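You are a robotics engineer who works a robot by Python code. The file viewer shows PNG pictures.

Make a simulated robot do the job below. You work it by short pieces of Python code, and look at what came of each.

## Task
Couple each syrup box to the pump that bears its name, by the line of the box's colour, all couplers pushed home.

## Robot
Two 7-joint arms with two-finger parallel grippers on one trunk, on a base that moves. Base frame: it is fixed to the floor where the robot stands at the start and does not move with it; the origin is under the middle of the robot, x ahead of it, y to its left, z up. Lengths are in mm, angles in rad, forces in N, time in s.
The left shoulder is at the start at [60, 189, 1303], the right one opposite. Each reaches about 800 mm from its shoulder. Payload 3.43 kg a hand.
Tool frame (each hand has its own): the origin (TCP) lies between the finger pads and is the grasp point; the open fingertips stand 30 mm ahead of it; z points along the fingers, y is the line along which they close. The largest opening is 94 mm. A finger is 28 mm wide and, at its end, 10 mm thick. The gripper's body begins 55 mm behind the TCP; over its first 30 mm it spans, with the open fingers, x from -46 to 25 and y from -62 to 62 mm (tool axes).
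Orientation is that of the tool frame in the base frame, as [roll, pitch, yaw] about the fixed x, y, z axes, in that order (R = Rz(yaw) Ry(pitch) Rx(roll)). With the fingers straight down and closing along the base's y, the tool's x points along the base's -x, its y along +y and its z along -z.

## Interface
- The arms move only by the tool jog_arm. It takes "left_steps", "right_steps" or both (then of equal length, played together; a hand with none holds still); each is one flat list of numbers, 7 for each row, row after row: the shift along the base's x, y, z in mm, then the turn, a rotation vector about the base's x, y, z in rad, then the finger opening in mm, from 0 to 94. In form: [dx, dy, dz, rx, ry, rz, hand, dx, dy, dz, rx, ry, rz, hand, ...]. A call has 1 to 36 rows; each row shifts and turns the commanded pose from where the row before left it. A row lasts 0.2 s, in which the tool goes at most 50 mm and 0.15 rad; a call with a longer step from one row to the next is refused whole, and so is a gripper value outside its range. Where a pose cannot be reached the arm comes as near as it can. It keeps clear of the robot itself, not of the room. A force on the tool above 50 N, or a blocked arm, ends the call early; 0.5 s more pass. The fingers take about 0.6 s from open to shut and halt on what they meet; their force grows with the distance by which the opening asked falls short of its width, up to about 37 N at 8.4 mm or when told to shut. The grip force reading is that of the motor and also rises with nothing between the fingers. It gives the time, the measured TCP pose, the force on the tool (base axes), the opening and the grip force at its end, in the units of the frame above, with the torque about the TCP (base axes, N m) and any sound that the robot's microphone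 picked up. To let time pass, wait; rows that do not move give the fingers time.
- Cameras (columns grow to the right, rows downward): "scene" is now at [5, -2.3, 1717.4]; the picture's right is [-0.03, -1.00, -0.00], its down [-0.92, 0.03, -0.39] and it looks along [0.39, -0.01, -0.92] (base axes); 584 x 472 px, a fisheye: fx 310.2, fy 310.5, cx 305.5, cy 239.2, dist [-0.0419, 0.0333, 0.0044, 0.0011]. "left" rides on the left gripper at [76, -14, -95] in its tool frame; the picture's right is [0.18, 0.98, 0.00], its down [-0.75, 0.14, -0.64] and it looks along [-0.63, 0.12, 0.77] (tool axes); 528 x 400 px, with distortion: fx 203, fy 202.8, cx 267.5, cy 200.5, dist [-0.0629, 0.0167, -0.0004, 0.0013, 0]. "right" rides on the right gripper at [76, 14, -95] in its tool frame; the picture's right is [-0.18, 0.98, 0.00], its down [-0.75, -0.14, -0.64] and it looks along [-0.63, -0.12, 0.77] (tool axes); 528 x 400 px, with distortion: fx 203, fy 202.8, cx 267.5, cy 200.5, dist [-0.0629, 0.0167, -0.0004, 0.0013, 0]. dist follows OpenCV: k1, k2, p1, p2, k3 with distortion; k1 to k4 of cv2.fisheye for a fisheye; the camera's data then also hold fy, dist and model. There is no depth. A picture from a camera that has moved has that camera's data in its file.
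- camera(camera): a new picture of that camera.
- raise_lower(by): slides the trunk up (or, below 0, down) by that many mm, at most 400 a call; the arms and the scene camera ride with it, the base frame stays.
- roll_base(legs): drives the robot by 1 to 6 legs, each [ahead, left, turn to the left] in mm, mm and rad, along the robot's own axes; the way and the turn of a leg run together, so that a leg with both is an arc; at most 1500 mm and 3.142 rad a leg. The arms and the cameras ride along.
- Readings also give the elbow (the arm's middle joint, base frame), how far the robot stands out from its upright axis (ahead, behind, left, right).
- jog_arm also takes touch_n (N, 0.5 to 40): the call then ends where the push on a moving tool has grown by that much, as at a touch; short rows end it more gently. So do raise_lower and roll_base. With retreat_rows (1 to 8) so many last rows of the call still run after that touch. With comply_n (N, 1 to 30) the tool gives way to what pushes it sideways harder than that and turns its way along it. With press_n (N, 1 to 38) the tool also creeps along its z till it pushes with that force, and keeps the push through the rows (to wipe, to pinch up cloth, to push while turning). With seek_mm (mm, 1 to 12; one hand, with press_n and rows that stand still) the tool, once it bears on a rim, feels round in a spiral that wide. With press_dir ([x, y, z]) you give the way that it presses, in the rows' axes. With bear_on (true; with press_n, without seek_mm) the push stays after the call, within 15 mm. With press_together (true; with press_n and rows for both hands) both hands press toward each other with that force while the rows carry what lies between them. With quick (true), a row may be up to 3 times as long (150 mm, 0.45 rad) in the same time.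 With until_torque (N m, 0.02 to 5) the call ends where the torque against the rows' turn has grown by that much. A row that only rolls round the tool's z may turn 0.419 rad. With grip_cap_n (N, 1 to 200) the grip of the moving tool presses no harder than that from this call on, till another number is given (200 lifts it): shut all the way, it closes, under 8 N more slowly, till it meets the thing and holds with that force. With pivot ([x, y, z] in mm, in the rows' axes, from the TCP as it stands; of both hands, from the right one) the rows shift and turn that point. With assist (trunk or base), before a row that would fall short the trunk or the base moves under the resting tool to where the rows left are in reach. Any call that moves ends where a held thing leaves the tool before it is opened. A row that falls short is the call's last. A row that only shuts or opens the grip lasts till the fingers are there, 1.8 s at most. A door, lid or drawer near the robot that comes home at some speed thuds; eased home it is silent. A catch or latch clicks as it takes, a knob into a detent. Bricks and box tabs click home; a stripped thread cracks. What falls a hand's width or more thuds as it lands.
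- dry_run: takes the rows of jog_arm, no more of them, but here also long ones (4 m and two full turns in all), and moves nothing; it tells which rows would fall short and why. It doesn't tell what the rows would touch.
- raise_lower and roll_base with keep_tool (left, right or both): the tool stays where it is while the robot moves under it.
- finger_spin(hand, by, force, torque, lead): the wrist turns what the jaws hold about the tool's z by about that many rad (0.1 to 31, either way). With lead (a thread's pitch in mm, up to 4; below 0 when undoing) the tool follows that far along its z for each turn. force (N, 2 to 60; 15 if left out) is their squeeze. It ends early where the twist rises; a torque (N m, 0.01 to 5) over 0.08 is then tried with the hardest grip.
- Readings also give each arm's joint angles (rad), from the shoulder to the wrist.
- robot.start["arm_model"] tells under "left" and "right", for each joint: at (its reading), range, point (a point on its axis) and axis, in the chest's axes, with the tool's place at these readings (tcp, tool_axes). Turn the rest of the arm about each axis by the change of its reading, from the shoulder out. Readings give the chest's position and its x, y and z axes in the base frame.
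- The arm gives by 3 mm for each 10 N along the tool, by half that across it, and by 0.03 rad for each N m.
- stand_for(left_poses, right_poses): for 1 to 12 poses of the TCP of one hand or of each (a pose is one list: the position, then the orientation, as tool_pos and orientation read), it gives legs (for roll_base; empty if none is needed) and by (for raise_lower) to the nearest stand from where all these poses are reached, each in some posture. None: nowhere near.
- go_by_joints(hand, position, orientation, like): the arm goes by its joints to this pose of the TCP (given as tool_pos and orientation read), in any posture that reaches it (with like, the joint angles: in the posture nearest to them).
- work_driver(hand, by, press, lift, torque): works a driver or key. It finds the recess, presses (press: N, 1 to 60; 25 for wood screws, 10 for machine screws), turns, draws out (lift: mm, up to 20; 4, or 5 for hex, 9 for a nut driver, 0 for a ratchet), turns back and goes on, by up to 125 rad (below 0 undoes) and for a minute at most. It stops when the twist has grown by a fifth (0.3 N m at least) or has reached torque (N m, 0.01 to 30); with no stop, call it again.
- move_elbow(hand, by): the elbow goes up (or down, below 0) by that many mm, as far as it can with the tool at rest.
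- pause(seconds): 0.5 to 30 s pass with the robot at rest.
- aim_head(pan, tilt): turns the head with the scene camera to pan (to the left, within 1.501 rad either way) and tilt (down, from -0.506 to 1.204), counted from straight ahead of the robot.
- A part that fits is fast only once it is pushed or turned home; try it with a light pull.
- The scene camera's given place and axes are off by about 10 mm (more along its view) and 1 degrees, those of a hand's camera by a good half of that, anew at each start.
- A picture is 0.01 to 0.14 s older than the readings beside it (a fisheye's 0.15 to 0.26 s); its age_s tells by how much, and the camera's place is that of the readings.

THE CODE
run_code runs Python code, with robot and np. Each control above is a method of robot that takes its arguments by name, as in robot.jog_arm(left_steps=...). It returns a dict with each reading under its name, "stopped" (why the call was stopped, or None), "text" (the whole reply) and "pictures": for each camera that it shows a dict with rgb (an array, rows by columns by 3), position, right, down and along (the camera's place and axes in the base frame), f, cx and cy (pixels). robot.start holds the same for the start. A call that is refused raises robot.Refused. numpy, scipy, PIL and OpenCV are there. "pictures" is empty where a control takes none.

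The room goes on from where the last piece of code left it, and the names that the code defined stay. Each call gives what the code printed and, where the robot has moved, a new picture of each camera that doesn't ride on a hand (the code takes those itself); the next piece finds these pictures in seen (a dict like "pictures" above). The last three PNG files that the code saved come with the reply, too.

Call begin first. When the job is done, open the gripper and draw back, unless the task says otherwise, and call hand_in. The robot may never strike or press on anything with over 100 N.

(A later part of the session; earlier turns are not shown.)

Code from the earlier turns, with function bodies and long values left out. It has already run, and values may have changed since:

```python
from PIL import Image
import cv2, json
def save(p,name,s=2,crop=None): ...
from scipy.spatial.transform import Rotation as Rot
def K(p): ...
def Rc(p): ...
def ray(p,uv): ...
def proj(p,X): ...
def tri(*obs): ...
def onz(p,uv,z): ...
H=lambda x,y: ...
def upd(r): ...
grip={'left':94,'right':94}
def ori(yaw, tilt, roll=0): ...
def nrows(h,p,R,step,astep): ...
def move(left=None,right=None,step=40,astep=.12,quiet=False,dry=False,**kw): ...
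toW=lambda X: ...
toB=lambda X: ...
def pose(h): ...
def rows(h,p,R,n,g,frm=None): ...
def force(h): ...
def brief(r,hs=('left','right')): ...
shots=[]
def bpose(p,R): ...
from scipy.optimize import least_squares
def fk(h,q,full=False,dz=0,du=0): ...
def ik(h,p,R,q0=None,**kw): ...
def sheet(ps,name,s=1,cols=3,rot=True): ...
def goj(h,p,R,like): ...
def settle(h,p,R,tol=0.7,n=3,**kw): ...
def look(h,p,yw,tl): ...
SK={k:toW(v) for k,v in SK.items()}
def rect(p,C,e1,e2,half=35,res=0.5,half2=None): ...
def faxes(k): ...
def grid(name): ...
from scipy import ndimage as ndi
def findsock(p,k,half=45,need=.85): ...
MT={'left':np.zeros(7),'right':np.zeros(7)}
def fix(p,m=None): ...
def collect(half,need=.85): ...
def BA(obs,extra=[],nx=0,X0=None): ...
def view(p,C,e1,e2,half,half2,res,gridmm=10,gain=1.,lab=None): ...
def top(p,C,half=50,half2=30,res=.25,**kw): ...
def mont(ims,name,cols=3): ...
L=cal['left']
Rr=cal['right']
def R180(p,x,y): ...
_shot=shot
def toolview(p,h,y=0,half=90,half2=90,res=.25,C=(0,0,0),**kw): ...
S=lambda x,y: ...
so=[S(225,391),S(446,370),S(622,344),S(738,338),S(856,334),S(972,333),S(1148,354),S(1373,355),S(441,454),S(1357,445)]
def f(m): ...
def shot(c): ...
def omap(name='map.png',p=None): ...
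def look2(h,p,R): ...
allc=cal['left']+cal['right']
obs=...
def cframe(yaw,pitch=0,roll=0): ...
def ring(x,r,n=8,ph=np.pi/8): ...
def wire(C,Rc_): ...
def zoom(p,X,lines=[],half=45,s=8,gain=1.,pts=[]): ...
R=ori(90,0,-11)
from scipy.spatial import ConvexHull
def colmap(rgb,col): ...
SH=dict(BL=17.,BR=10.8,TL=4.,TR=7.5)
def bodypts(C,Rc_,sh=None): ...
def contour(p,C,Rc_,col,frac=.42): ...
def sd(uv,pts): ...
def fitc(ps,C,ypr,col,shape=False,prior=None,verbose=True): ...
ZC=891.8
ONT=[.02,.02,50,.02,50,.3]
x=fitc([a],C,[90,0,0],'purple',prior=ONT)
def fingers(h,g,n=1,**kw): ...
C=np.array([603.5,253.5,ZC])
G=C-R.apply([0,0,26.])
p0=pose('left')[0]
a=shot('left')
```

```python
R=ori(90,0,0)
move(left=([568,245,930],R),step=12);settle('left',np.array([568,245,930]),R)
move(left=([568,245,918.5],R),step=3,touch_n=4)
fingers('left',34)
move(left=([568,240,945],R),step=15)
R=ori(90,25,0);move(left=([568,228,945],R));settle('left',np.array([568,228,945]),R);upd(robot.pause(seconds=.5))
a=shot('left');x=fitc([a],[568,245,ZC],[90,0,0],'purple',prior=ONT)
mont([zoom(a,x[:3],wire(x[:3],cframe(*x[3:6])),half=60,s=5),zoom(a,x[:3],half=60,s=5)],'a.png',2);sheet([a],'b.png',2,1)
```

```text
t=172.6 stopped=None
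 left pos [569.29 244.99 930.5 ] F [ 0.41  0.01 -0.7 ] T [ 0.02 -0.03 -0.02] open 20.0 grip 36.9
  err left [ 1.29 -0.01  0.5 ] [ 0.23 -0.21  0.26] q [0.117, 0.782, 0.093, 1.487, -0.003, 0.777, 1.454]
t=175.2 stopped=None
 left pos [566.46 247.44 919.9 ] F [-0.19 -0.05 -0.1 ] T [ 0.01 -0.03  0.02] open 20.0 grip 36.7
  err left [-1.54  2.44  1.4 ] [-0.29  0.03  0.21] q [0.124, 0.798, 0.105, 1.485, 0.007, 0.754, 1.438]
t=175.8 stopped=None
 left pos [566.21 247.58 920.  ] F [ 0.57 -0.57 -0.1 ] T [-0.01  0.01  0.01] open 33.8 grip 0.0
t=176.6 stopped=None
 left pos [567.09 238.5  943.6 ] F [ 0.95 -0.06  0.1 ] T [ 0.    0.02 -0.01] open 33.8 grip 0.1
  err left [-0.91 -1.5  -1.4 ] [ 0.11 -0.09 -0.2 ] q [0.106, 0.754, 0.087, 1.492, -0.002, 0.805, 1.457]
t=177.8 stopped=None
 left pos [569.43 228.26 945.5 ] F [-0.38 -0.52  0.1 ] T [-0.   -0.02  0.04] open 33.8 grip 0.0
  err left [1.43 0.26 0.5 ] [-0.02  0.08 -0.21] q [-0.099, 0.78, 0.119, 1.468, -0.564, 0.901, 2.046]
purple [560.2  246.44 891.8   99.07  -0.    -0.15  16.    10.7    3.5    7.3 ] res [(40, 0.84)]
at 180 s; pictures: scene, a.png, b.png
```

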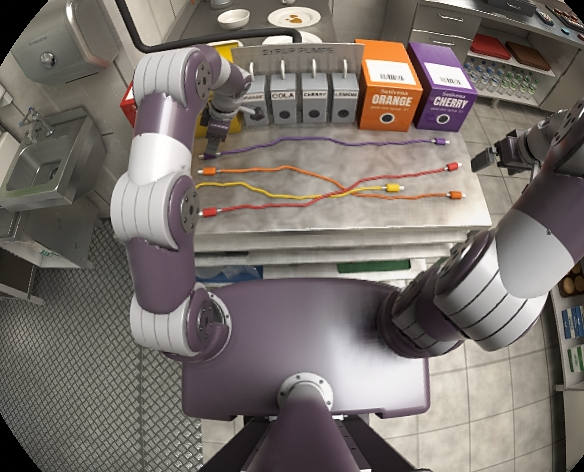

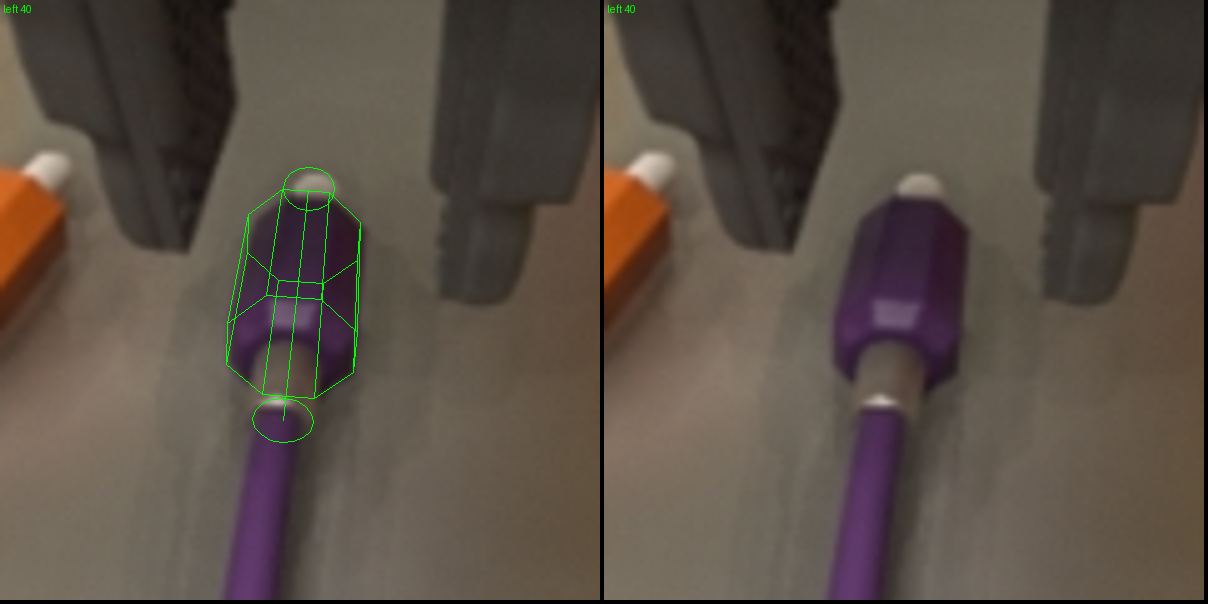

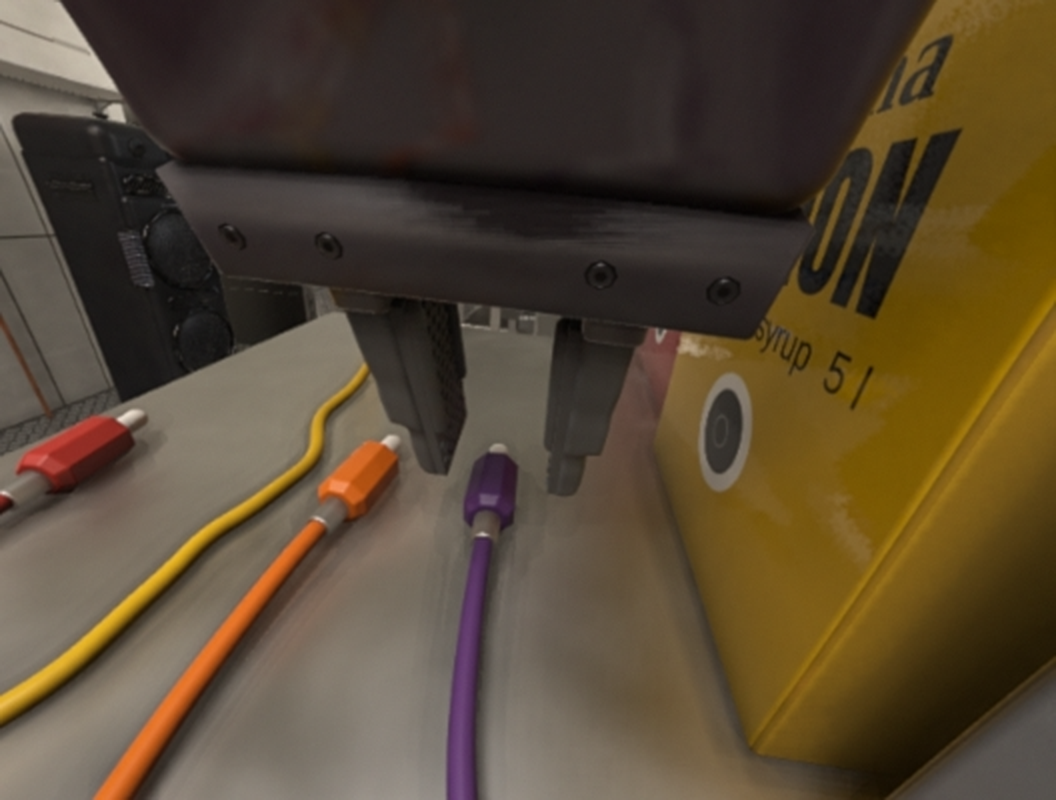

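```python
def gpose(x,z=914.8,back=13.7,tilt=25):
    d=np.array([np.cos(np.radians(x[3])),np.sin(np.radians(x[3])),0]);p=np.array(x[:3])-back*d;p[2]=z
    return p,ori(x[3],tilt)
def descend(h,x,op=33):
    p,R=gpose(x)
    move(**{h:(p+[0,0,20],R,op)},step=15,quiet=True);settle(h,p+[0,0,20],R)
    r=move(**{h:(p,R,op)},step=3,touch_n=4)
    if not r['stopped']: settle(h,p,R,tol=.8,n=1,touch_n=4)
    return shot(h)
x[3]=97.5
a=descend('left',x);x=fitc([a],x[:3],[x[3],0,0],'purple',prior=ONT)
def intool(h,x,tl=None):
    P,R=tl or pose(h);return R.inv().apply(x[:3]-P),R.inv()*cframe(*x[3:6])
print(pose('left')[0],intool('left',x)[0])
mont([zoom(a,x[:3],wire(x[:3],cframe(*x[3:6])),half=60,s=5),zoom(a,x[:3],half=60,s=5)],'a.png',2)
```

```text
t=184.2 stopped=None
 left pos [562.26 231.82 914.3 ] F [-0.09 -0.44  0.2 ] T [0.04 0.01 0.01] open 33.8 grip 0.0
  err left [ 0.27 -1.04 -0.5 ] [ 0.24  0.27 -0.36] q [-0.094, 0.841, 0.145, 1.431, -0.557, 0.906, 2.171]
purple [562.08 247.62 891.8   99.73  -0.     0.32  16.    10.7    3.5    7.3 ] res [(41, 1.44)]
[562.92 232.83 914.  ] [-4.14 -1.17 26.34]
at 185 s; pictures: scene, a.png
```

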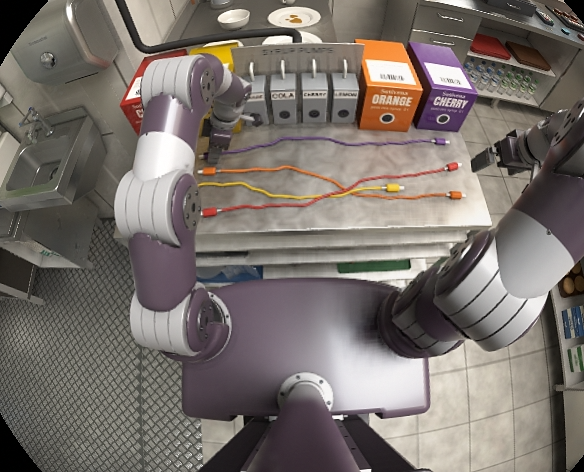

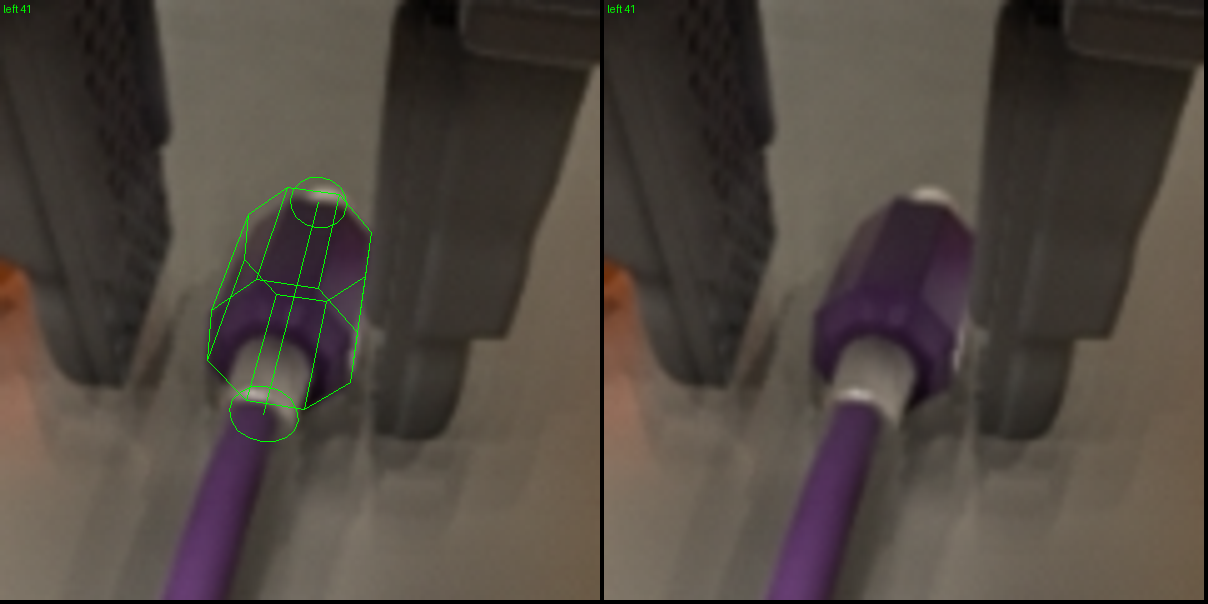

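```python
fingers('left',0)
p0,R=pose('left');a0=shot('left')
move(left=(p0+[-5,-10,40],R),step=15)
move(left=([555,150,1010],ori(50,25)),step=20,astep=.09)
a=shot('left');sheet([a0,a],'b.png',1.5,2);omap();
```

```text
t=185.3 stopped=None
 left pos [561.19 233.09 915.4 ] F [-0.15  0.17  0.2 ] T [-0.04  0.01 -0.01] open 19.2 grip 37.3
t=186.3 stopped=None
 left pos [556.76 223.   954.8 ] F [ 1.11  0.5  -0.6 ] T [0.01 0.   0.02] open 19.2 grip 37.1
  err left [ 0.56 -0.09 -0.6 ] [0. 0. 0.] q [-0.108, 0.75, 0.127, 1.471, -0.517, 0.965, 2.145]
t=188.8 stopped=None
 left pos [ 553.36  151.07 1010.5 ] F [ 0.61  0.06 -0.8 ] T [ 0.05 -0.01  0.02] open 19.2 grip 37.4
  err left [-1.64  1.07  0.5 ] [-0.34  0.25 -0.14] q [-0.255, 0.478, 0.157, 1.721, -0.628, 0.688, 1.592]
at 189 s; pictures: scene, b.png, map.png
```

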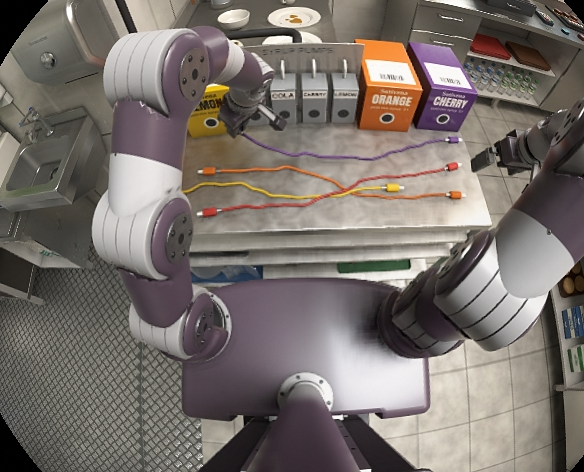

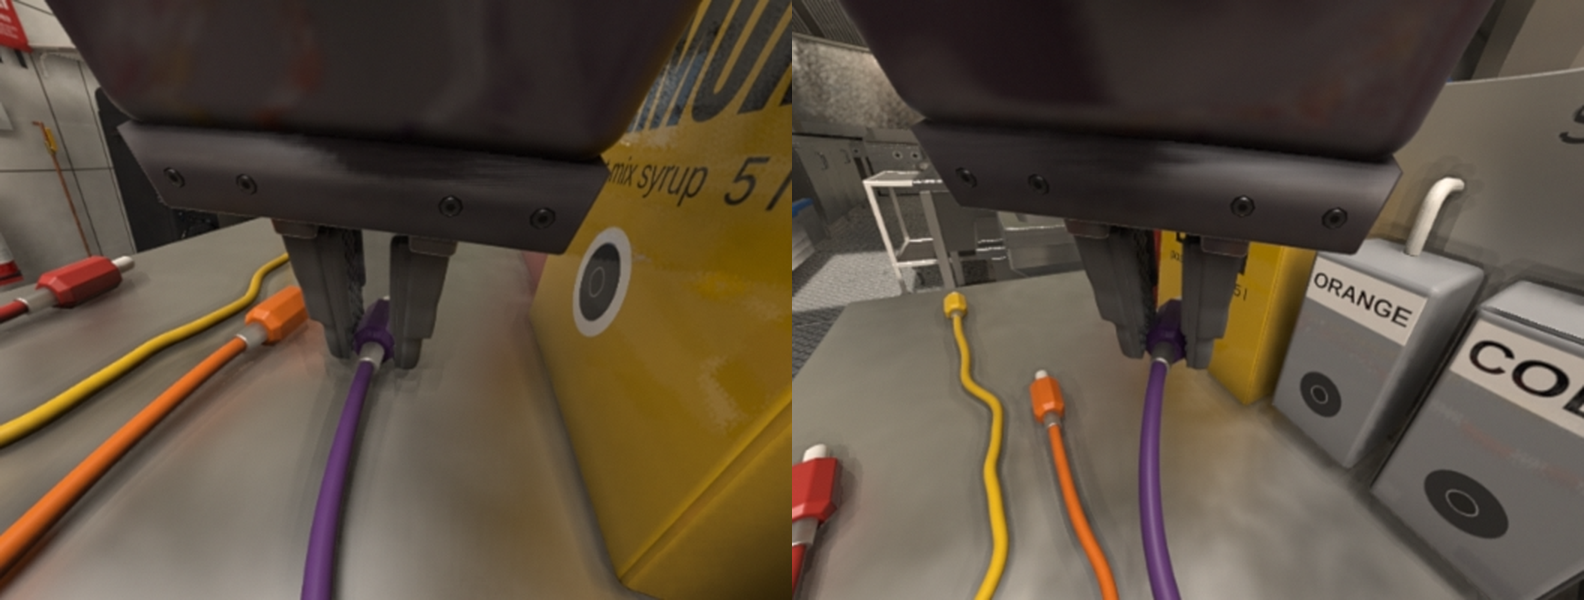

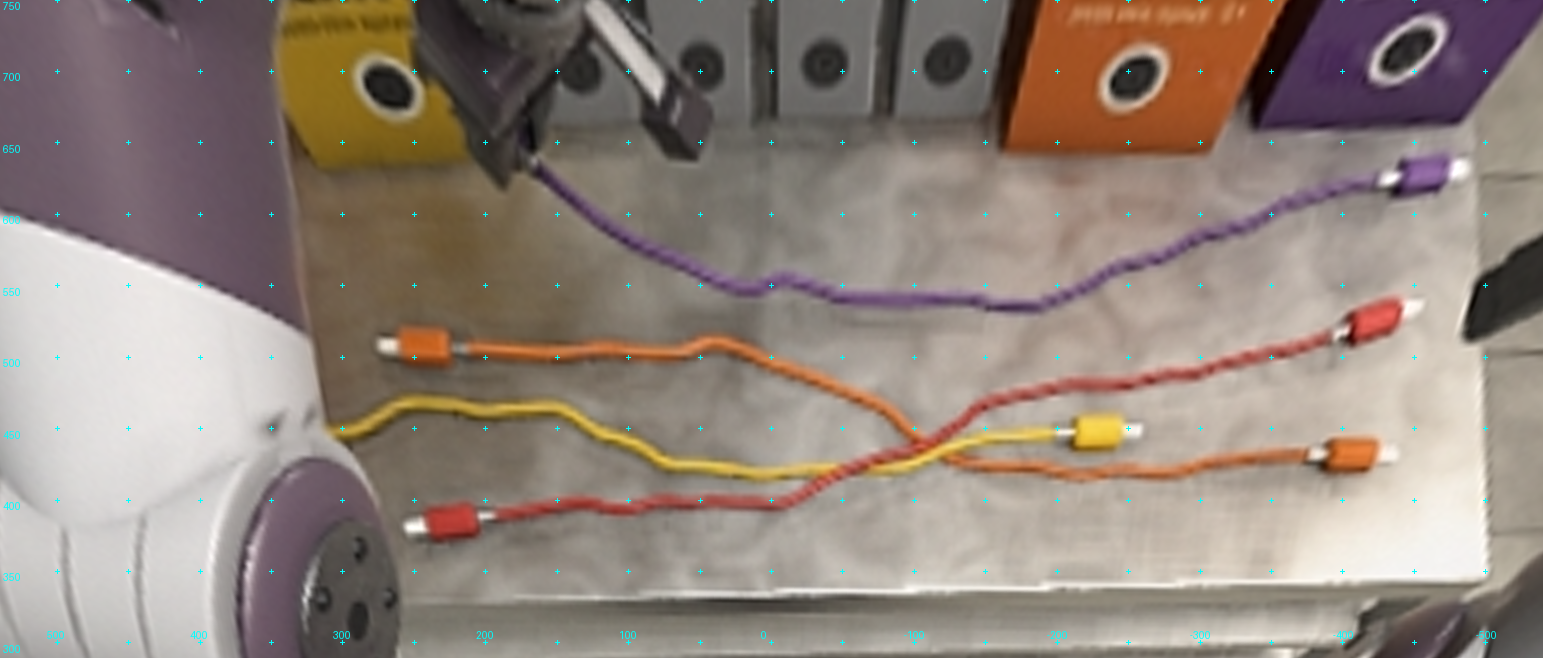

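```python
move(left=([530,230,990],ori(70,25)),step=20,astep=.09)
move(left=([520,300,970],ori(80,25)),step=15,astep=.09)
c=omap();
```

```text
t=190.3 stopped=None
 left pos [531.7 228.4 989.5] F [-0.28 -0.9  -0.1 ] T [ 0.03 -0.04  0.  ] open 19.2 grip 37.3
  err left [ 1.7 -1.6 -0.5] [ 0.24 -0.12  0.02] q [-0.105, 0.48, 0.215, 1.737, -0.681, 0.716, 1.845]
t=192.1 stopped=None
 left pos [520.96 301.72 971.3 ] F [ 0.25 -0.55 -0.4 ] T [ 0.02 -0.    0.01] open 19.2 grip 37.0
  err left [0.96 1.72 1.3 ] [-0.04 -0.13  0.06] q [0.068, 0.506, 0.246, 1.719, -0.707, 0.682, 1.887]
at 192 s; pictures: scene, map.png
```

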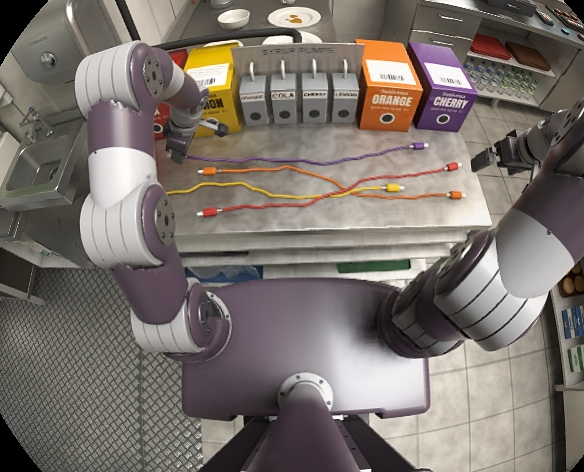

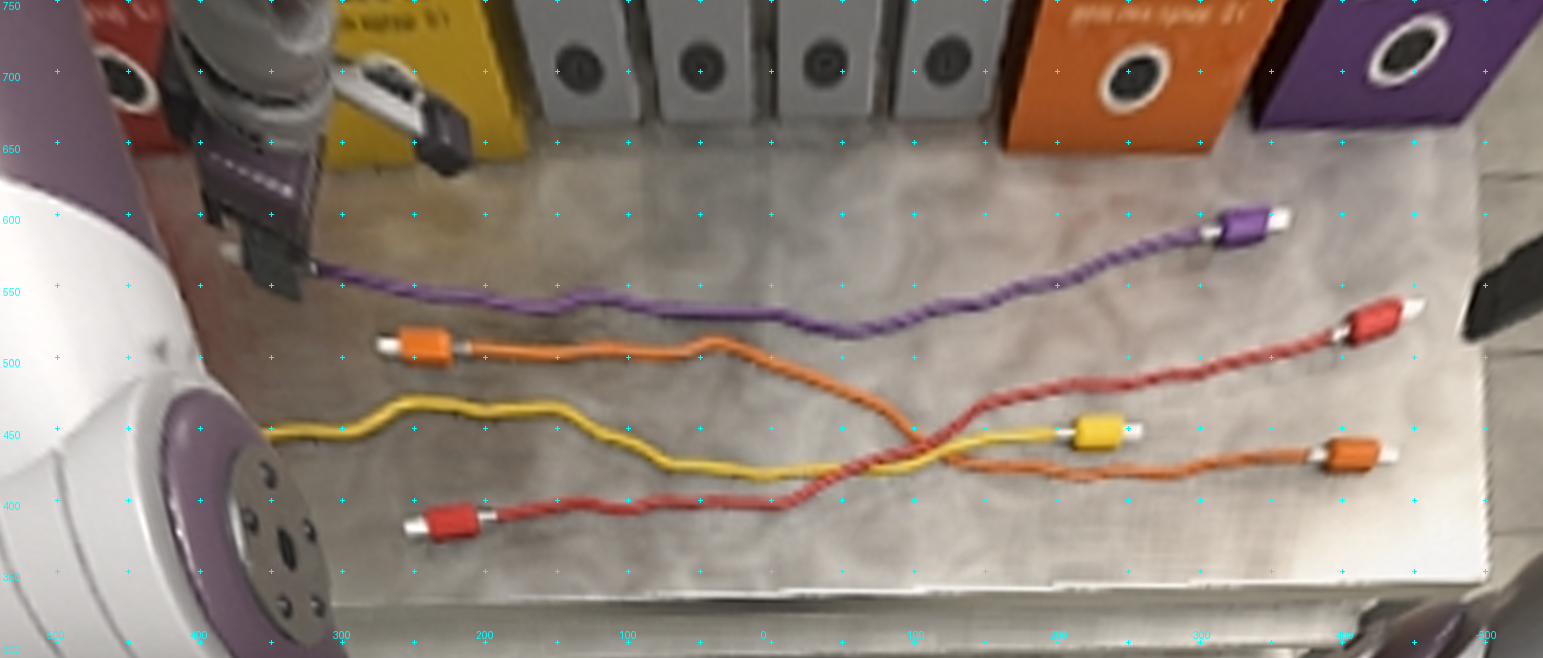

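```python
move(left=([515,325,965],ori(80,25)),step=10)
c=shot('scene');xs=fitc([c],[587,-307,ZC],[-80,0,0],'purple',prior=[.02,.02,50,.3,50,50])
def hover(h,x,col,via=None,dz=45):
    p,R=gpose(x,tilt=15);p=p+[0,0,dz]
    if via is not None: move(**{h:via},quiet=True)
    move(**{h:(p,R,34)});upd(robot.pause(seconds=.6))
    a=shot(h);x=fitc([a],x[:3],[x[3],0,0],col,prior=ONT)
    mont([zoom(a,x[:3],wire(x[:3],cframe(*x[3:6])),half=50,s=6),Image.fromarray(a['rgb']).rotate(180).resize((792,600))],'a.png',2)
    return x
p,R=gpose(xs);print(ik('right',p,R))
x=hover('right',xs,'purple',via=([520,-330,1030],ori(-40,15),34))
```

```text
t=192.9 stopped=None
 left pos [514.8  323.56 964.7 ] F [ 0.18 -0.68 -0.5 ] T [0.   0.   0.02] open 19.2 grip 36.8
  err left [-0.2  -1.44 -0.3 ] [-0.06 -0.23  0.01] q [0.124, 0.504, 0.262, 1.73, -0.737, 0.641, 1.868]
purple [ 589.14 -312.57  891.8   -80.14   -0.      0.     16.     10.7     3.5     7.3 ] res [(46, 0.12)]
(array([ 0.05,  0.78,  0.25,  1.38,  2.48, -0.74, -1.29]), np.float64(0.024752476080056533))
t=196.6 stopped=None
 right pos [ 586.62 -299.17  961.5 ] F [ 0.16 -0.58  1.1 ] T [-0.02  0.03  0.  ] open 34.0 grip 0.0
  err right [-0.17 -0.09  1.7 ] [-0.04  0.14 -0.33] q [0.124, 0.599, 0.426, 1.215, -0.337, 0.855, 1.503]
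purple [ 587.81 -309.58  891.8   -81.26   -0.     -5.17   16.     10.7     3.5     7.3 ] res [(47, 0.23)]
at 197 s; pictures: scene, a.png
```

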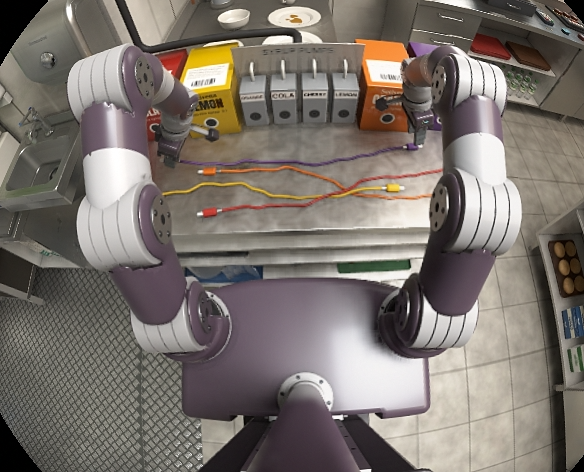

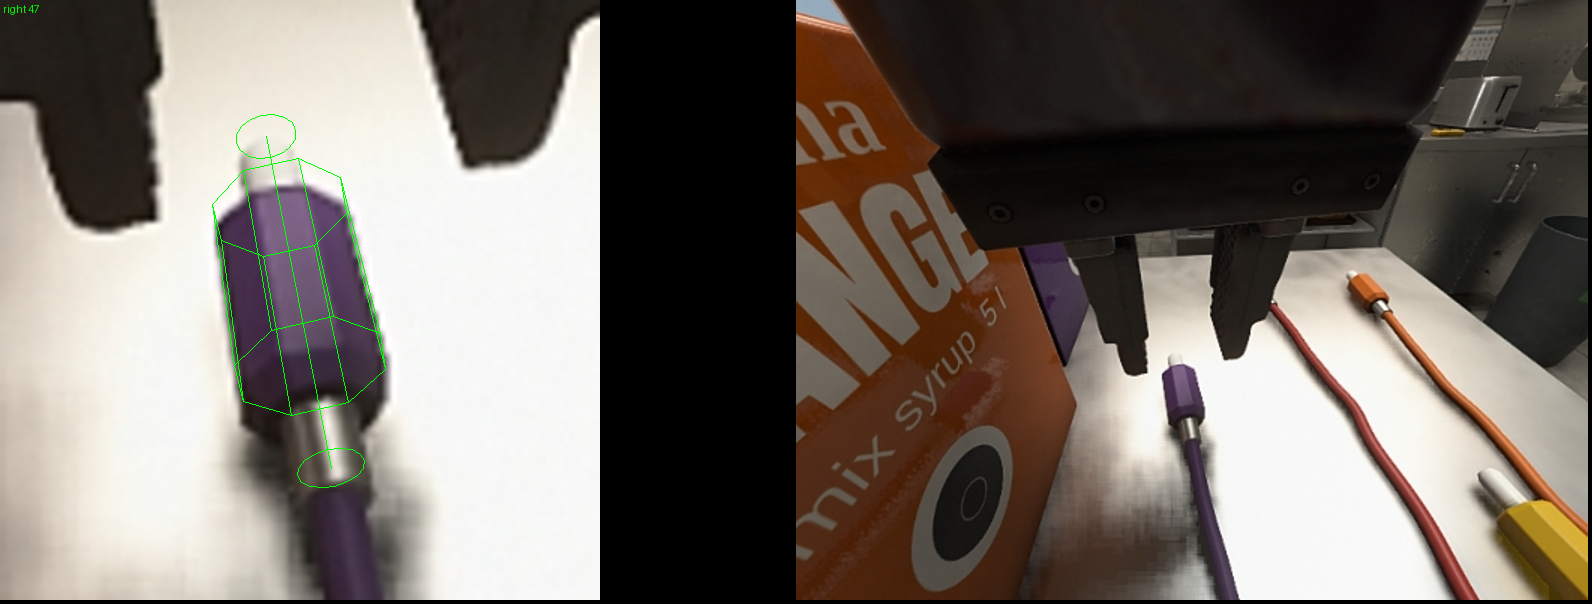

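```python
a=shots[47]
print('front top edge',onz(a,a['unz'](277,186),ZC+10),'rear top edge',onz(a,a['unz'](309,350),ZC+10))
c0=shots[24];print(c0['cam'])
sx=list(SK.values())+[np.array([603.5,254.5,ZC]),np.array([615,-400,ZC]),np.array([506.8,242,ZC]),np.array([524.3,-417.5,ZC])]
so2=so+[S(440,564),S(1411,544)]
def f(m):
    fix(c0,np.r_[m,0]);return np.r_[(proj(c0,np.array(sx))-so2).ravel(),m[:3]*.04,m[3:]*.02]
s=least_squares(f,np.zeros(6));print(s.x,s.fun[:-6]);MT['scene']=np.r_[s.x,0]
for p in shots: fix(p)
xs=fitc([shots[46]],[587,-307,ZC],[-80,0,0],'purple',prior=[.02,.02,50,.3,50,50])
```

```text
front top edge [ 590.21 -320.85  901.8 ] rear top edge [ 585.88 -292.38  901.8 ]
scene
[ 2.99  6.74  2.18  1.98 -8.72 -9.09] [-0.07  0.33 -0.24 -0.05 -0.23  0.27  0.08 -0.12  0.1   0.05  0.5   0.13  0.25 -0.58  0.06 -0.03  0.59 -0.11 -0.15 -0.07 -0.42 -0.13 -0.5   0.33]
purple [ 587.68 -310.29  891.8   -80.08   -0.      0.     16.     10.7     3.5     7.3 ] res [(46, 0.12)]
at 197 s; pictures: none, as the robot has not moved
```

```python
def fwire(p):
    P,R=p['tool'];o=p['open']/2
    return [P+R.apply([[14,s*o,0],[14,s*o,30],[-14,s*o,30],[-14,s*o,0]]) for s in(1,-1)]+[P+R.apply([[14,s*o,30],[14,s*(o+7),30]]) for s in(1,-1)]
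ims=[]
for i in(47,40,37):
    p=shots[i];P,R=p['tool'];ims.append(zoom(p,P+R.apply([10,0,25]),fwire(p),half=50,s=5,gain=1.5))
for p in (Rr[4],Rr[16],L[4]):
    P,R=p['tool'];ims.append(zoom(p,P+R.apply([10,47,25]),fwire(p),half=25,s=10,gain=1.5))
mont(ims,'a.png',3)
```

```text
at 197 s; pictures: a.png
```

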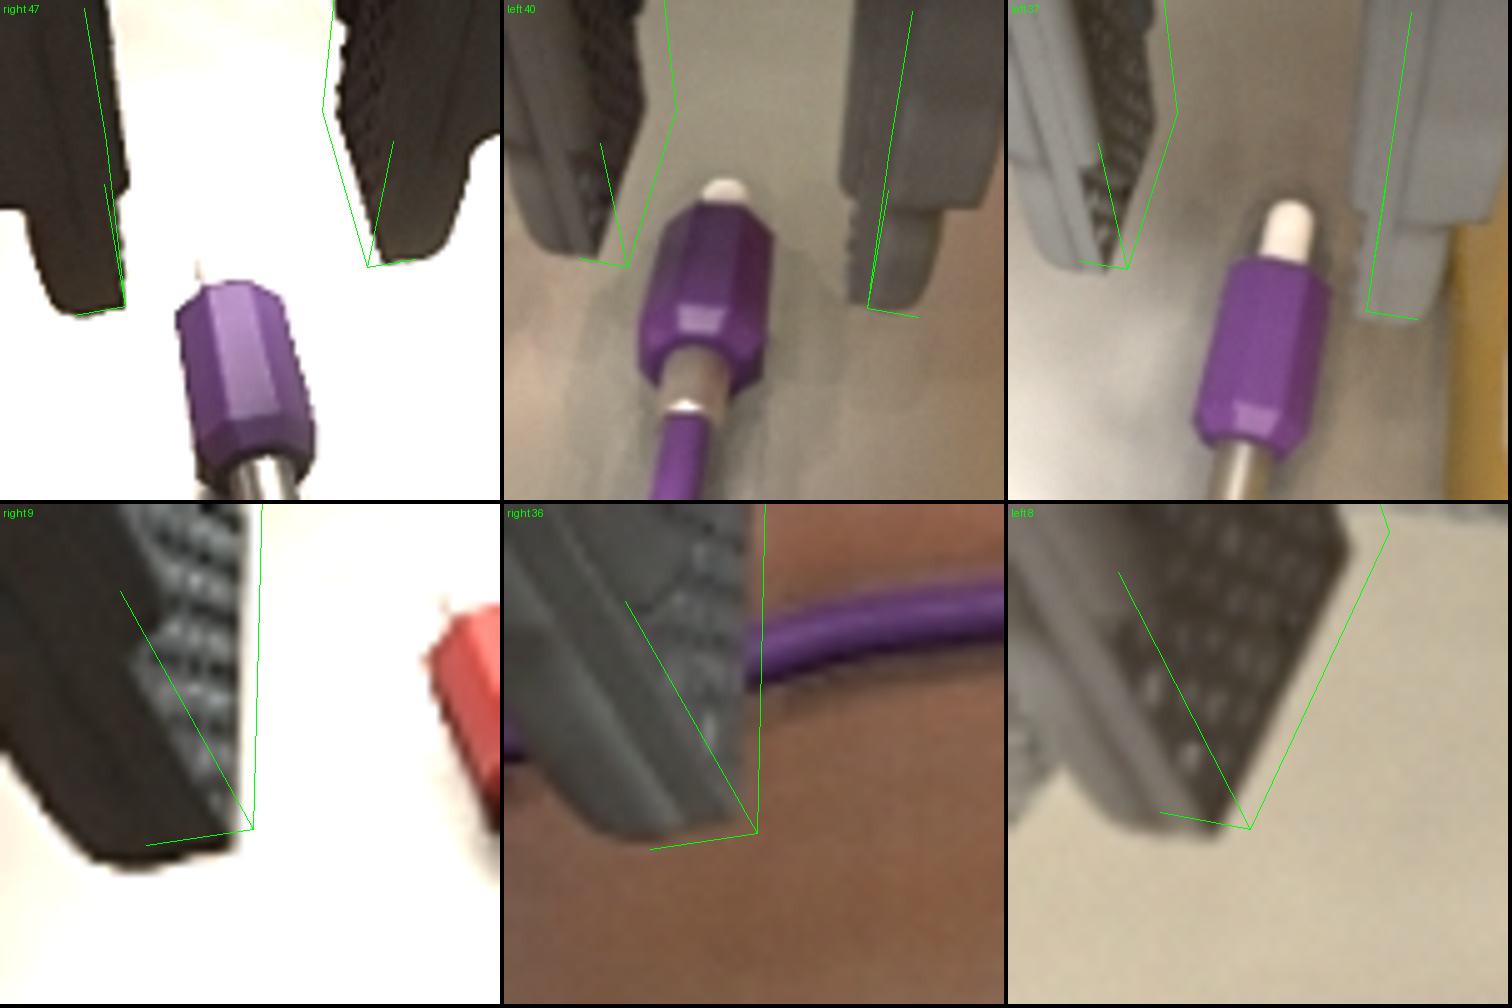

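```python
for h in('left','right'):
    A=[]
    for p in shots:
        if p['cam']==h:
            P,R=p['tool'];o,Rm=p['raw'];A.append(np.r_[R.inv().apply(o-P),np.degrees((R.inv()*Rot.from_matrix(Rm)).as_euler('xyz'))])
    A=np.array(A);print(h,A.mean(0),A.std(0));print(A[-6:])
r=robot.camera(camera='right');print(r.keys())
for i in range(3):
    r=robot.pause(seconds=.5);print(r['right_tool_pos'],r['right_orientation'],robot.camera(camera='right')['pictures']['right']['position'])
```

```text
left [ 76.63 -14.08 -94.75 -39.95   0.01  79.39] [0.78 0.9  0.88 0.08 0.1  0.08]
[[ 76.4  -14.58 -95.12 -40.     0.13  79.45]
 [ 77.54 -14.31 -95.3  -40.03   0.06  79.29]
 [ 75.71 -11.97 -94.25 -40.06   0.03  79.37]
 [ 76.31 -13.11 -95.73 -40.02  -0.15  79.44]
 [ 76.38 -13.77 -94.66 -39.9    0.03  79.51]
 [ 77.39 -16.01 -95.76 -40.01   0.05  79.37]]
right [ 75.88  14.68 -94.62 -39.94  -0.01 100.61] [0.96 0.78 0.98 0.07 0.09 0.07]
[[ 76.09  14.06 -94.95 -40.07   0.05 100.6 ]
 [ 75.12  13.74 -92.51 -39.86   0.12 100.73]
 [ 75.51  13.89 -93.69 -39.93  -0.06 100.61]
 [ 77.44  15.32 -95.26 -39.91  -0.1  100.65]
 [ 75.57  14.44 -96.03 -39.92  -0.1  100.65]
 [ 76.18  13.31 -94.36 -39.96  -0.05 100.68]]
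dict_keys(['stopped', 'text', 'taken', 'pictures'])
[598.0, -377.9, 961.9] [-3.141, 0.262, 1.48] [ 620.2 -281.5 1033.3]
[598.0, -377.9, 961.9] [-3.141, 0.262, 1.48] [ 620.2 -281.5 1033.3]
[598.0, -377.9, 961.9] [-3.141, 0.264, 1.48] [ 620.2 -281.5 1033.3]
at 199 s; pictures: scene
```

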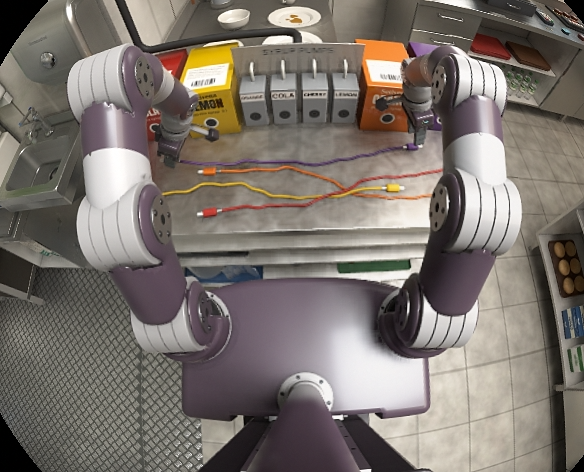

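```python
CT={'left':np.array([76,-14,-95.]),'right':np.array([76,14,-95.])}
for p in allc: p['raw0']=p.get('raw0',p['raw'])
import io,contextlib
for wt in(1,.5,0):
    for p in allc:
        P,R=p['tool'];o,Rm=p['raw0'];p['raw']=((1-wt)*o+wt*(P+R.apply(CT[p['cam']])),Rm)
    with contextlib.redirect_stdout(io.StringIO()): e=BA(obs)
    print(wt,np.median(e),np.sqrt(np.mean(e**2)),MT['left'],MT['right'],[round(SK[k][2],1) for k in SK])
from collections import defaultdict
D=defaultdict(list)
for p,k,uv,_ in obs: D[(p['cam'],p['id'])].append(proj(p,SK[k])-uv)
for k,v in D.items(): print(k,len(v),np.mean(v,0),np.std(v,0))
```

```text
1 0.5204793869667009 0.6862684307121111 [ -2.93   0.45  -4.43  11.6  -10.82  -5.67  -0.95] [  0.26  -0.23  -3.06  -7.15 -12.27  -7.31  -1.05] [np.float64(934.8), np.float64(935.2), np.float64(934.4), np.float64(934.7), np.float64(934.9), np.float64(934.4), np.float64(935.0), np.float64(934.7)]
0.5 0.4423134616930714 0.5861961893447852 [ -2.75   0.24  -4.05  10.4  -11.58  -5.26  -0.87] [ -0.04  -0.81  -3.5   -8.92 -12.27  -7.37  -0.41] [np.float64(934.7), np.float64(935.1), np.float64(934.3), np.float64(934.5), np.float64(934.7), np.float64(934.4), np.float64(934.6), np.float64(934.5)]
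0 0.6129113747188744 0.8241958522436508 [ -2.36   0.27  -3.64   9.53 -12.36  -4.84  -0.75] [ -0.35  -1.24  -4.05 -10.56 -12.36  -7.78   0.01] [np.float64(934.7), np.float64(935.1), np.float64(934.2), np.float64(934.5), np.float64(934.6), np.float64(934.3), np.float64(934.4), np.float64(934.7)]
('left', 0) 3 [ 0.32 -0.32] [0.1  0.12]
('left', 2) 2 [ 0.19 -0.29] [0.21 0.1 ]
('left', 4) 5 [-0.65  0.41] [0.21 0.32]
('left', 6) 2 [-0.57  0.82] [0.19 0.37]
('left', 8) 1 [-1.28  0.74] [0. 0.]
('left', 10) 3 [0.66 0.04] [0.41 0.21]
('left', 12) 4 [0.54 0.28] [0.33 0.22]
('left', 13) 4 [ 0.32 -0.61] [0.4  0.28]
('left', 14) 4 [-0.09  0.41] [0.31 0.24]
('left', 15) 4 [-0.4  -0.21] [0.2  0.07]
('left', 16) 2 [ 0.98 -0.9 ] [0.23 0.31]
('left', 25) 1 [-0.14  0.33] [0. 0.]
('left', 26) 3 [ 0.35 -0.37] [0.71 0.35]
('left', 27) 4 [-0.5   0.27] [0.3  0.29]
('left', 28) 4 [0.64 0.01] [0.07 0.13]
('left', 29) 3 [-0.   -0.76] [0.14 0.17]
('left', 30) 2 [-2.07  0.25] [0.48 0.16]
('right', 1) 3 [-0.04  1.17] [0.11 0.07]
('right', 3) 2 [0.2  0.01] [0.14 0.09]
('right', 5) 6 [-0.21 -0.02] [0.06 0.14]
('right', 7) 2 [ 0.14 -0.59] [0.06 0.23]
('right', 9) 1 [-0.54  1.1 ] [0. 0.]
('right', 11) 4 [-0.1  0.1] [0.28 0.07]
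('right', 17) 4 [-0.38 -0.19] [0.17 0.19]
('right', 18) 4 [-0.78 -0.89] [0.49 0.11]
('right', 19) 3 [-0.07  0.49] [0.12 0.14]
('right', 20) 4 [ 0.11 -0.71] [0.29 0.16]
('right', 21) 2 [ 0.18 -0.67] [0.17 0.07]
('right', 31) 1 [-0.25 -0.56] [0. 0.]
('right', 32) 2 [0.6  0.34] [0.16 0.11]
('right', 33) 4 [0.65 0.45] [0.83 0.35]
('right', 34) 6 [0.47 0.35] [0.35 0.24]
('right', 35) 4 [0.11 0.26] [0.11 0.18]
('right', 36) 1 [-0.26 -0.46] [0. 0.]
at 199 s; pictures: none, as the robot has not moved
```

```python
def avg(p):
    if p['cam']=='scene': return p
    p['raw0']=p.get('raw0',p['raw']);p['tool0']=p.get('tool0',p['tool'])
    P,R=p['tool0'];o,Rm=p['raw0'];o2=.5*(o+P+R.apply(CT[p['cam']]))
    p['raw']=(o2,Rm);R2=Rot.from_matrix(Rm)*CR[p['cam']].inv()
    p['tool']=(o2-R2.apply(CT[p['cam']]),R2);return p
CR={h:Rot.from_quat([(p.get('tool0',p['tool'])[1].inv()*Rot.from_matrix(p['raw'][1])).as_quat() for p in shots if p['cam']==h]).mean() for h in CT}
for p in shots: avg(p)
def shot(c): return fix(avg(_shot(c)))
e=BA(obs)
for p in shots: fix(p)
ims=[]
for i in(47,40,37):
    p=shots[i];P,R=p['tool'];ims.append(zoom(p,P+R.apply([10,0,25]),fwire(p),half=50,s=5,gain=1.5))
for p,sg in ((Rr[4],1),(Rr[4],-1),(L[4],1),(L[4],-1)):
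    P,R=p['tool'];ims.append(zoom(p,P+R.apply([10,47*sg,25]),fwire(p),half=25,s=10,gain=1.5))
mont(ims[:2]+ims[3:],'a.png',3)
```

```text
104 median 0.44231369008364585 max 1.731056533613449 {'left': array([ -2.75,   0.24,  -4.05,  10.4 , -11.58,  -5.26,  -0.87]), 'right': array([ -0.04,  -0.81,  -3.5 ,  -8.92, -12.27,  -7.37,  -0.41]), 'scene': array([ 2.99,  6.74,  2.18,  1.98, -8.72, -9.09,  0.  ])}
bCOLA [649.51 425.74 934.66] 10 14.789135706999657
bLEMON [644.38 249.41 935.13] 11 14.842814421249056
pORANGE [656.75 125.77 934.32] 15 14.93201848791282
pCOLA [658.97  45.65 934.53] 14 14.958037127465555
pCHERRY [660.29 -34.27 934.74] 13 14.885960785166924
pLEMON [ 662.32 -114.38  934.38] 14 15.02320076482112
bORANGE [ 651.41 -236.07  934.64] 14 15.097174052921925
bCHERRY [ 669.26 -414.68  934.52] 13 15.145184181906432
at 199 s; pictures: a.png
```

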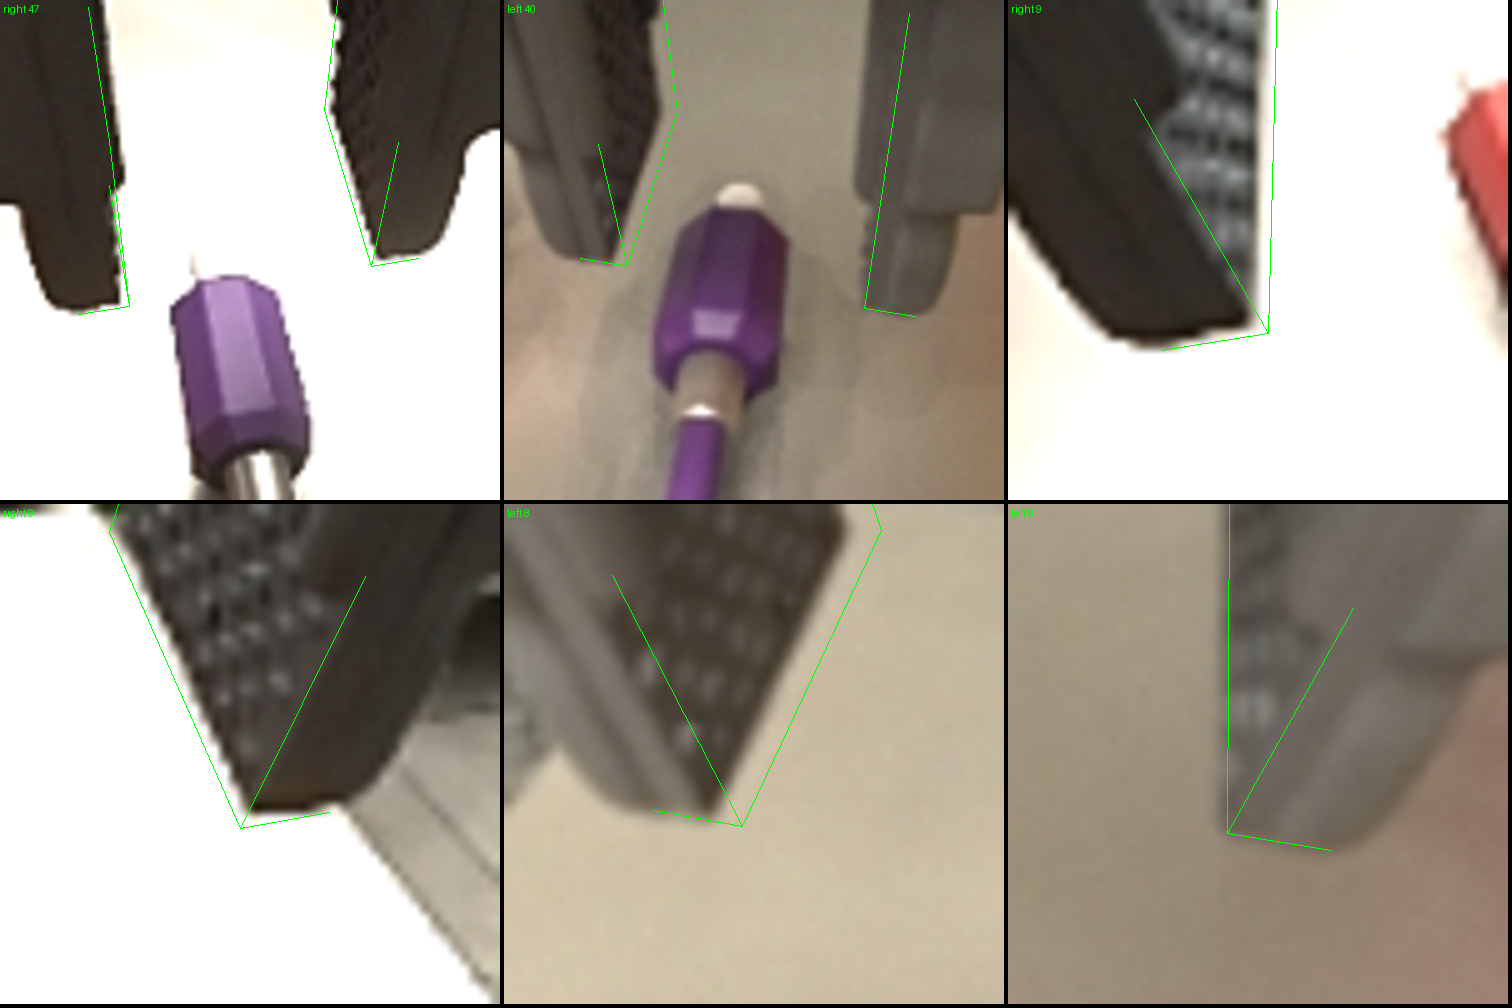

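```python
def hover(h,x,col,via=None,ahead=30,tilt=10):
    p,R=gpose(x,z=970,back=-ahead,tilt=tilt)
    if via is not None: move(**{h:via},quiet=True)
    move(**{h:(p,R,34)});upd(robot.pause(seconds=.6))
    a=shot(h);x=fitc([a],x[:3],[x[3],0,0],col,prior=ONT)
    mont([zoom(a,x[:3],wire(x[:3],cframe(*x[3:6])),half=50,s=6),Image.fromarray(a['rgb']).rotate(180).resize((792,600))],'a.png',2)
    return x
x=hover('right',np.array([587.5,-307,ZC,-81]),'purple')
```

```text
t=199.4 stopped=None
 right pos [ 591.21 -334.07  970.7 ] F [0.33 0.3  0.1 ] T [ 0.02 -0.01  0.01] open 34.0 grip 0.1
  err right [-0.99  2.56  0.7 ] [-0.07 -0.45  0.19] q [0.229, 0.653, 0.367, 1.147, -0.202, 0.911, 1.307]
purple [ 588.47 -307.7   891.8   -81.09    0.     -8.23   16.     10.7     3.5     7.3 ] res [(48, 0.46)]
at 200 s; pictures: scene, a.png
```

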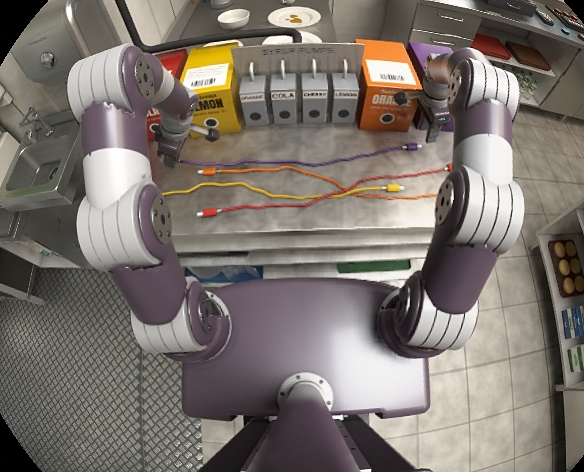

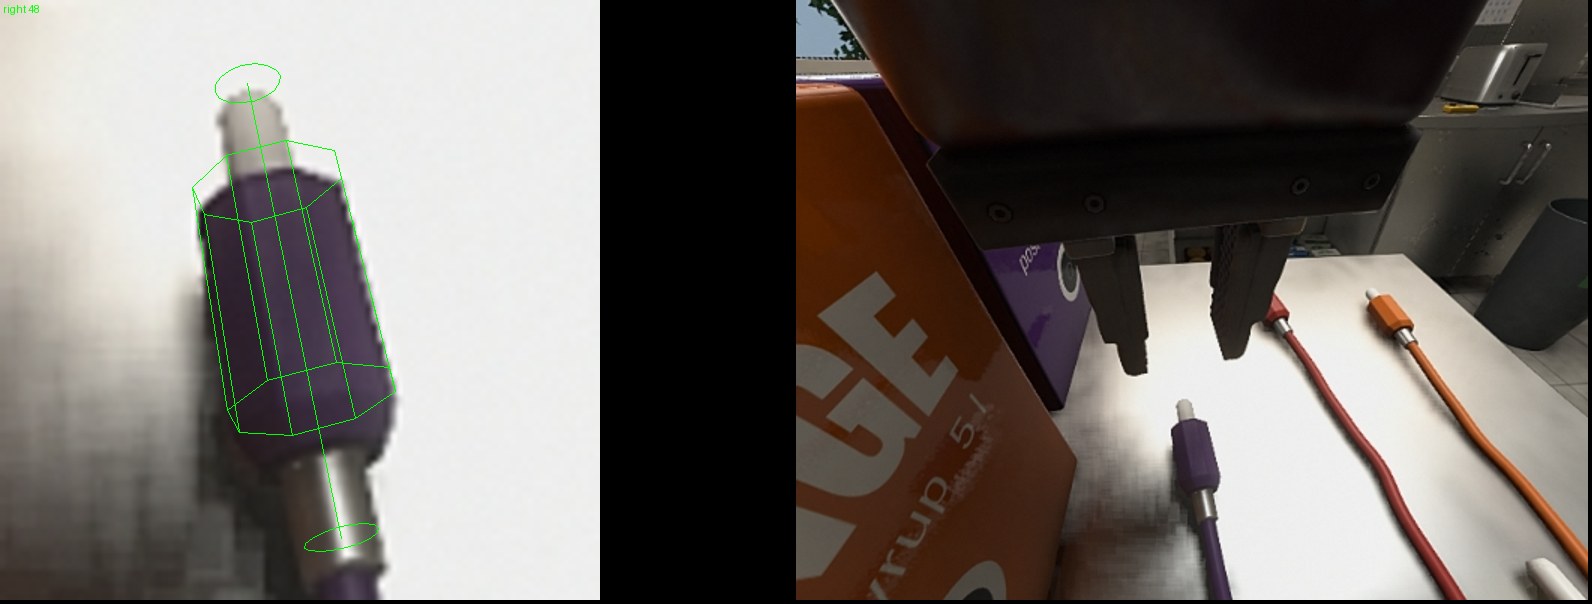

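```python
_contour=contour
def contour(p,C,Rc_,col,frac=.42):
    c_=_contour(p,C,Rc_,col,frac)
    if c_ is None or p['cam']=='scene': return c_
    f_,b_=proj(p,C+Rc_.apply([16,0,0])),proj(p,C+Rc_.apply([-16,0,0]));d=f_-b_
    t=(c_-b_)@d/(d@d)
    return c_[t>.25]
x=fitc([shots[48]],[588,-305,ZC],[-81,0,0],'purple',prior=ONT)
print(fitc([shots[47]],[588,-305,ZC],[-81,0,0],'purple',prior=ONT)[:4])
p,R=gpose(x);move(right=(p+[0,0,25],R),dry=True)
a=descend('right',x)
fingers('right',0)
b=shot('right')
P,R=b['tool'];mont([zoom(q,P+R.apply([0,0,25]),half=50,s=6,gain=1.3) for q in(a,b)],'a.png',2)
```

```text
purple [ 588.32 -303.67  891.8   -81.29   -0.     -0.92   16.     10.7     3.5     7.3 ] res [(48, 0.31)]
purple [ 588.11 -305.68  891.8   -81.25    0.     -0.6    16.     10.7     3.5     7.3 ] res [(47, 0.13)]
[ 588.11 -305.68  891.8   -81.25]
every row is in reach
t=204.7 stopped=None
 right pos [ 587.97 -289.9   914.9 ] F [ 0.65  0.28 -0.1 ] T [-0.01  0.02  0.01] open 33.2 grip 0.1
  err right [1.72 0.23 0.1 ] [-0.22  0.05 -0.15] q [0.035, 0.665, 0.511, 1.185, -0.625, 0.799, 1.84]
t=206.0 stopped=None
 right pos [ 587.96 -292.18  913.4 ] F [-0.44  0.09  0.2 ] T [-0.01  0.02  0.03] open 19.1 grip 36.9
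at 206 s; pictures: scene, a.png
```

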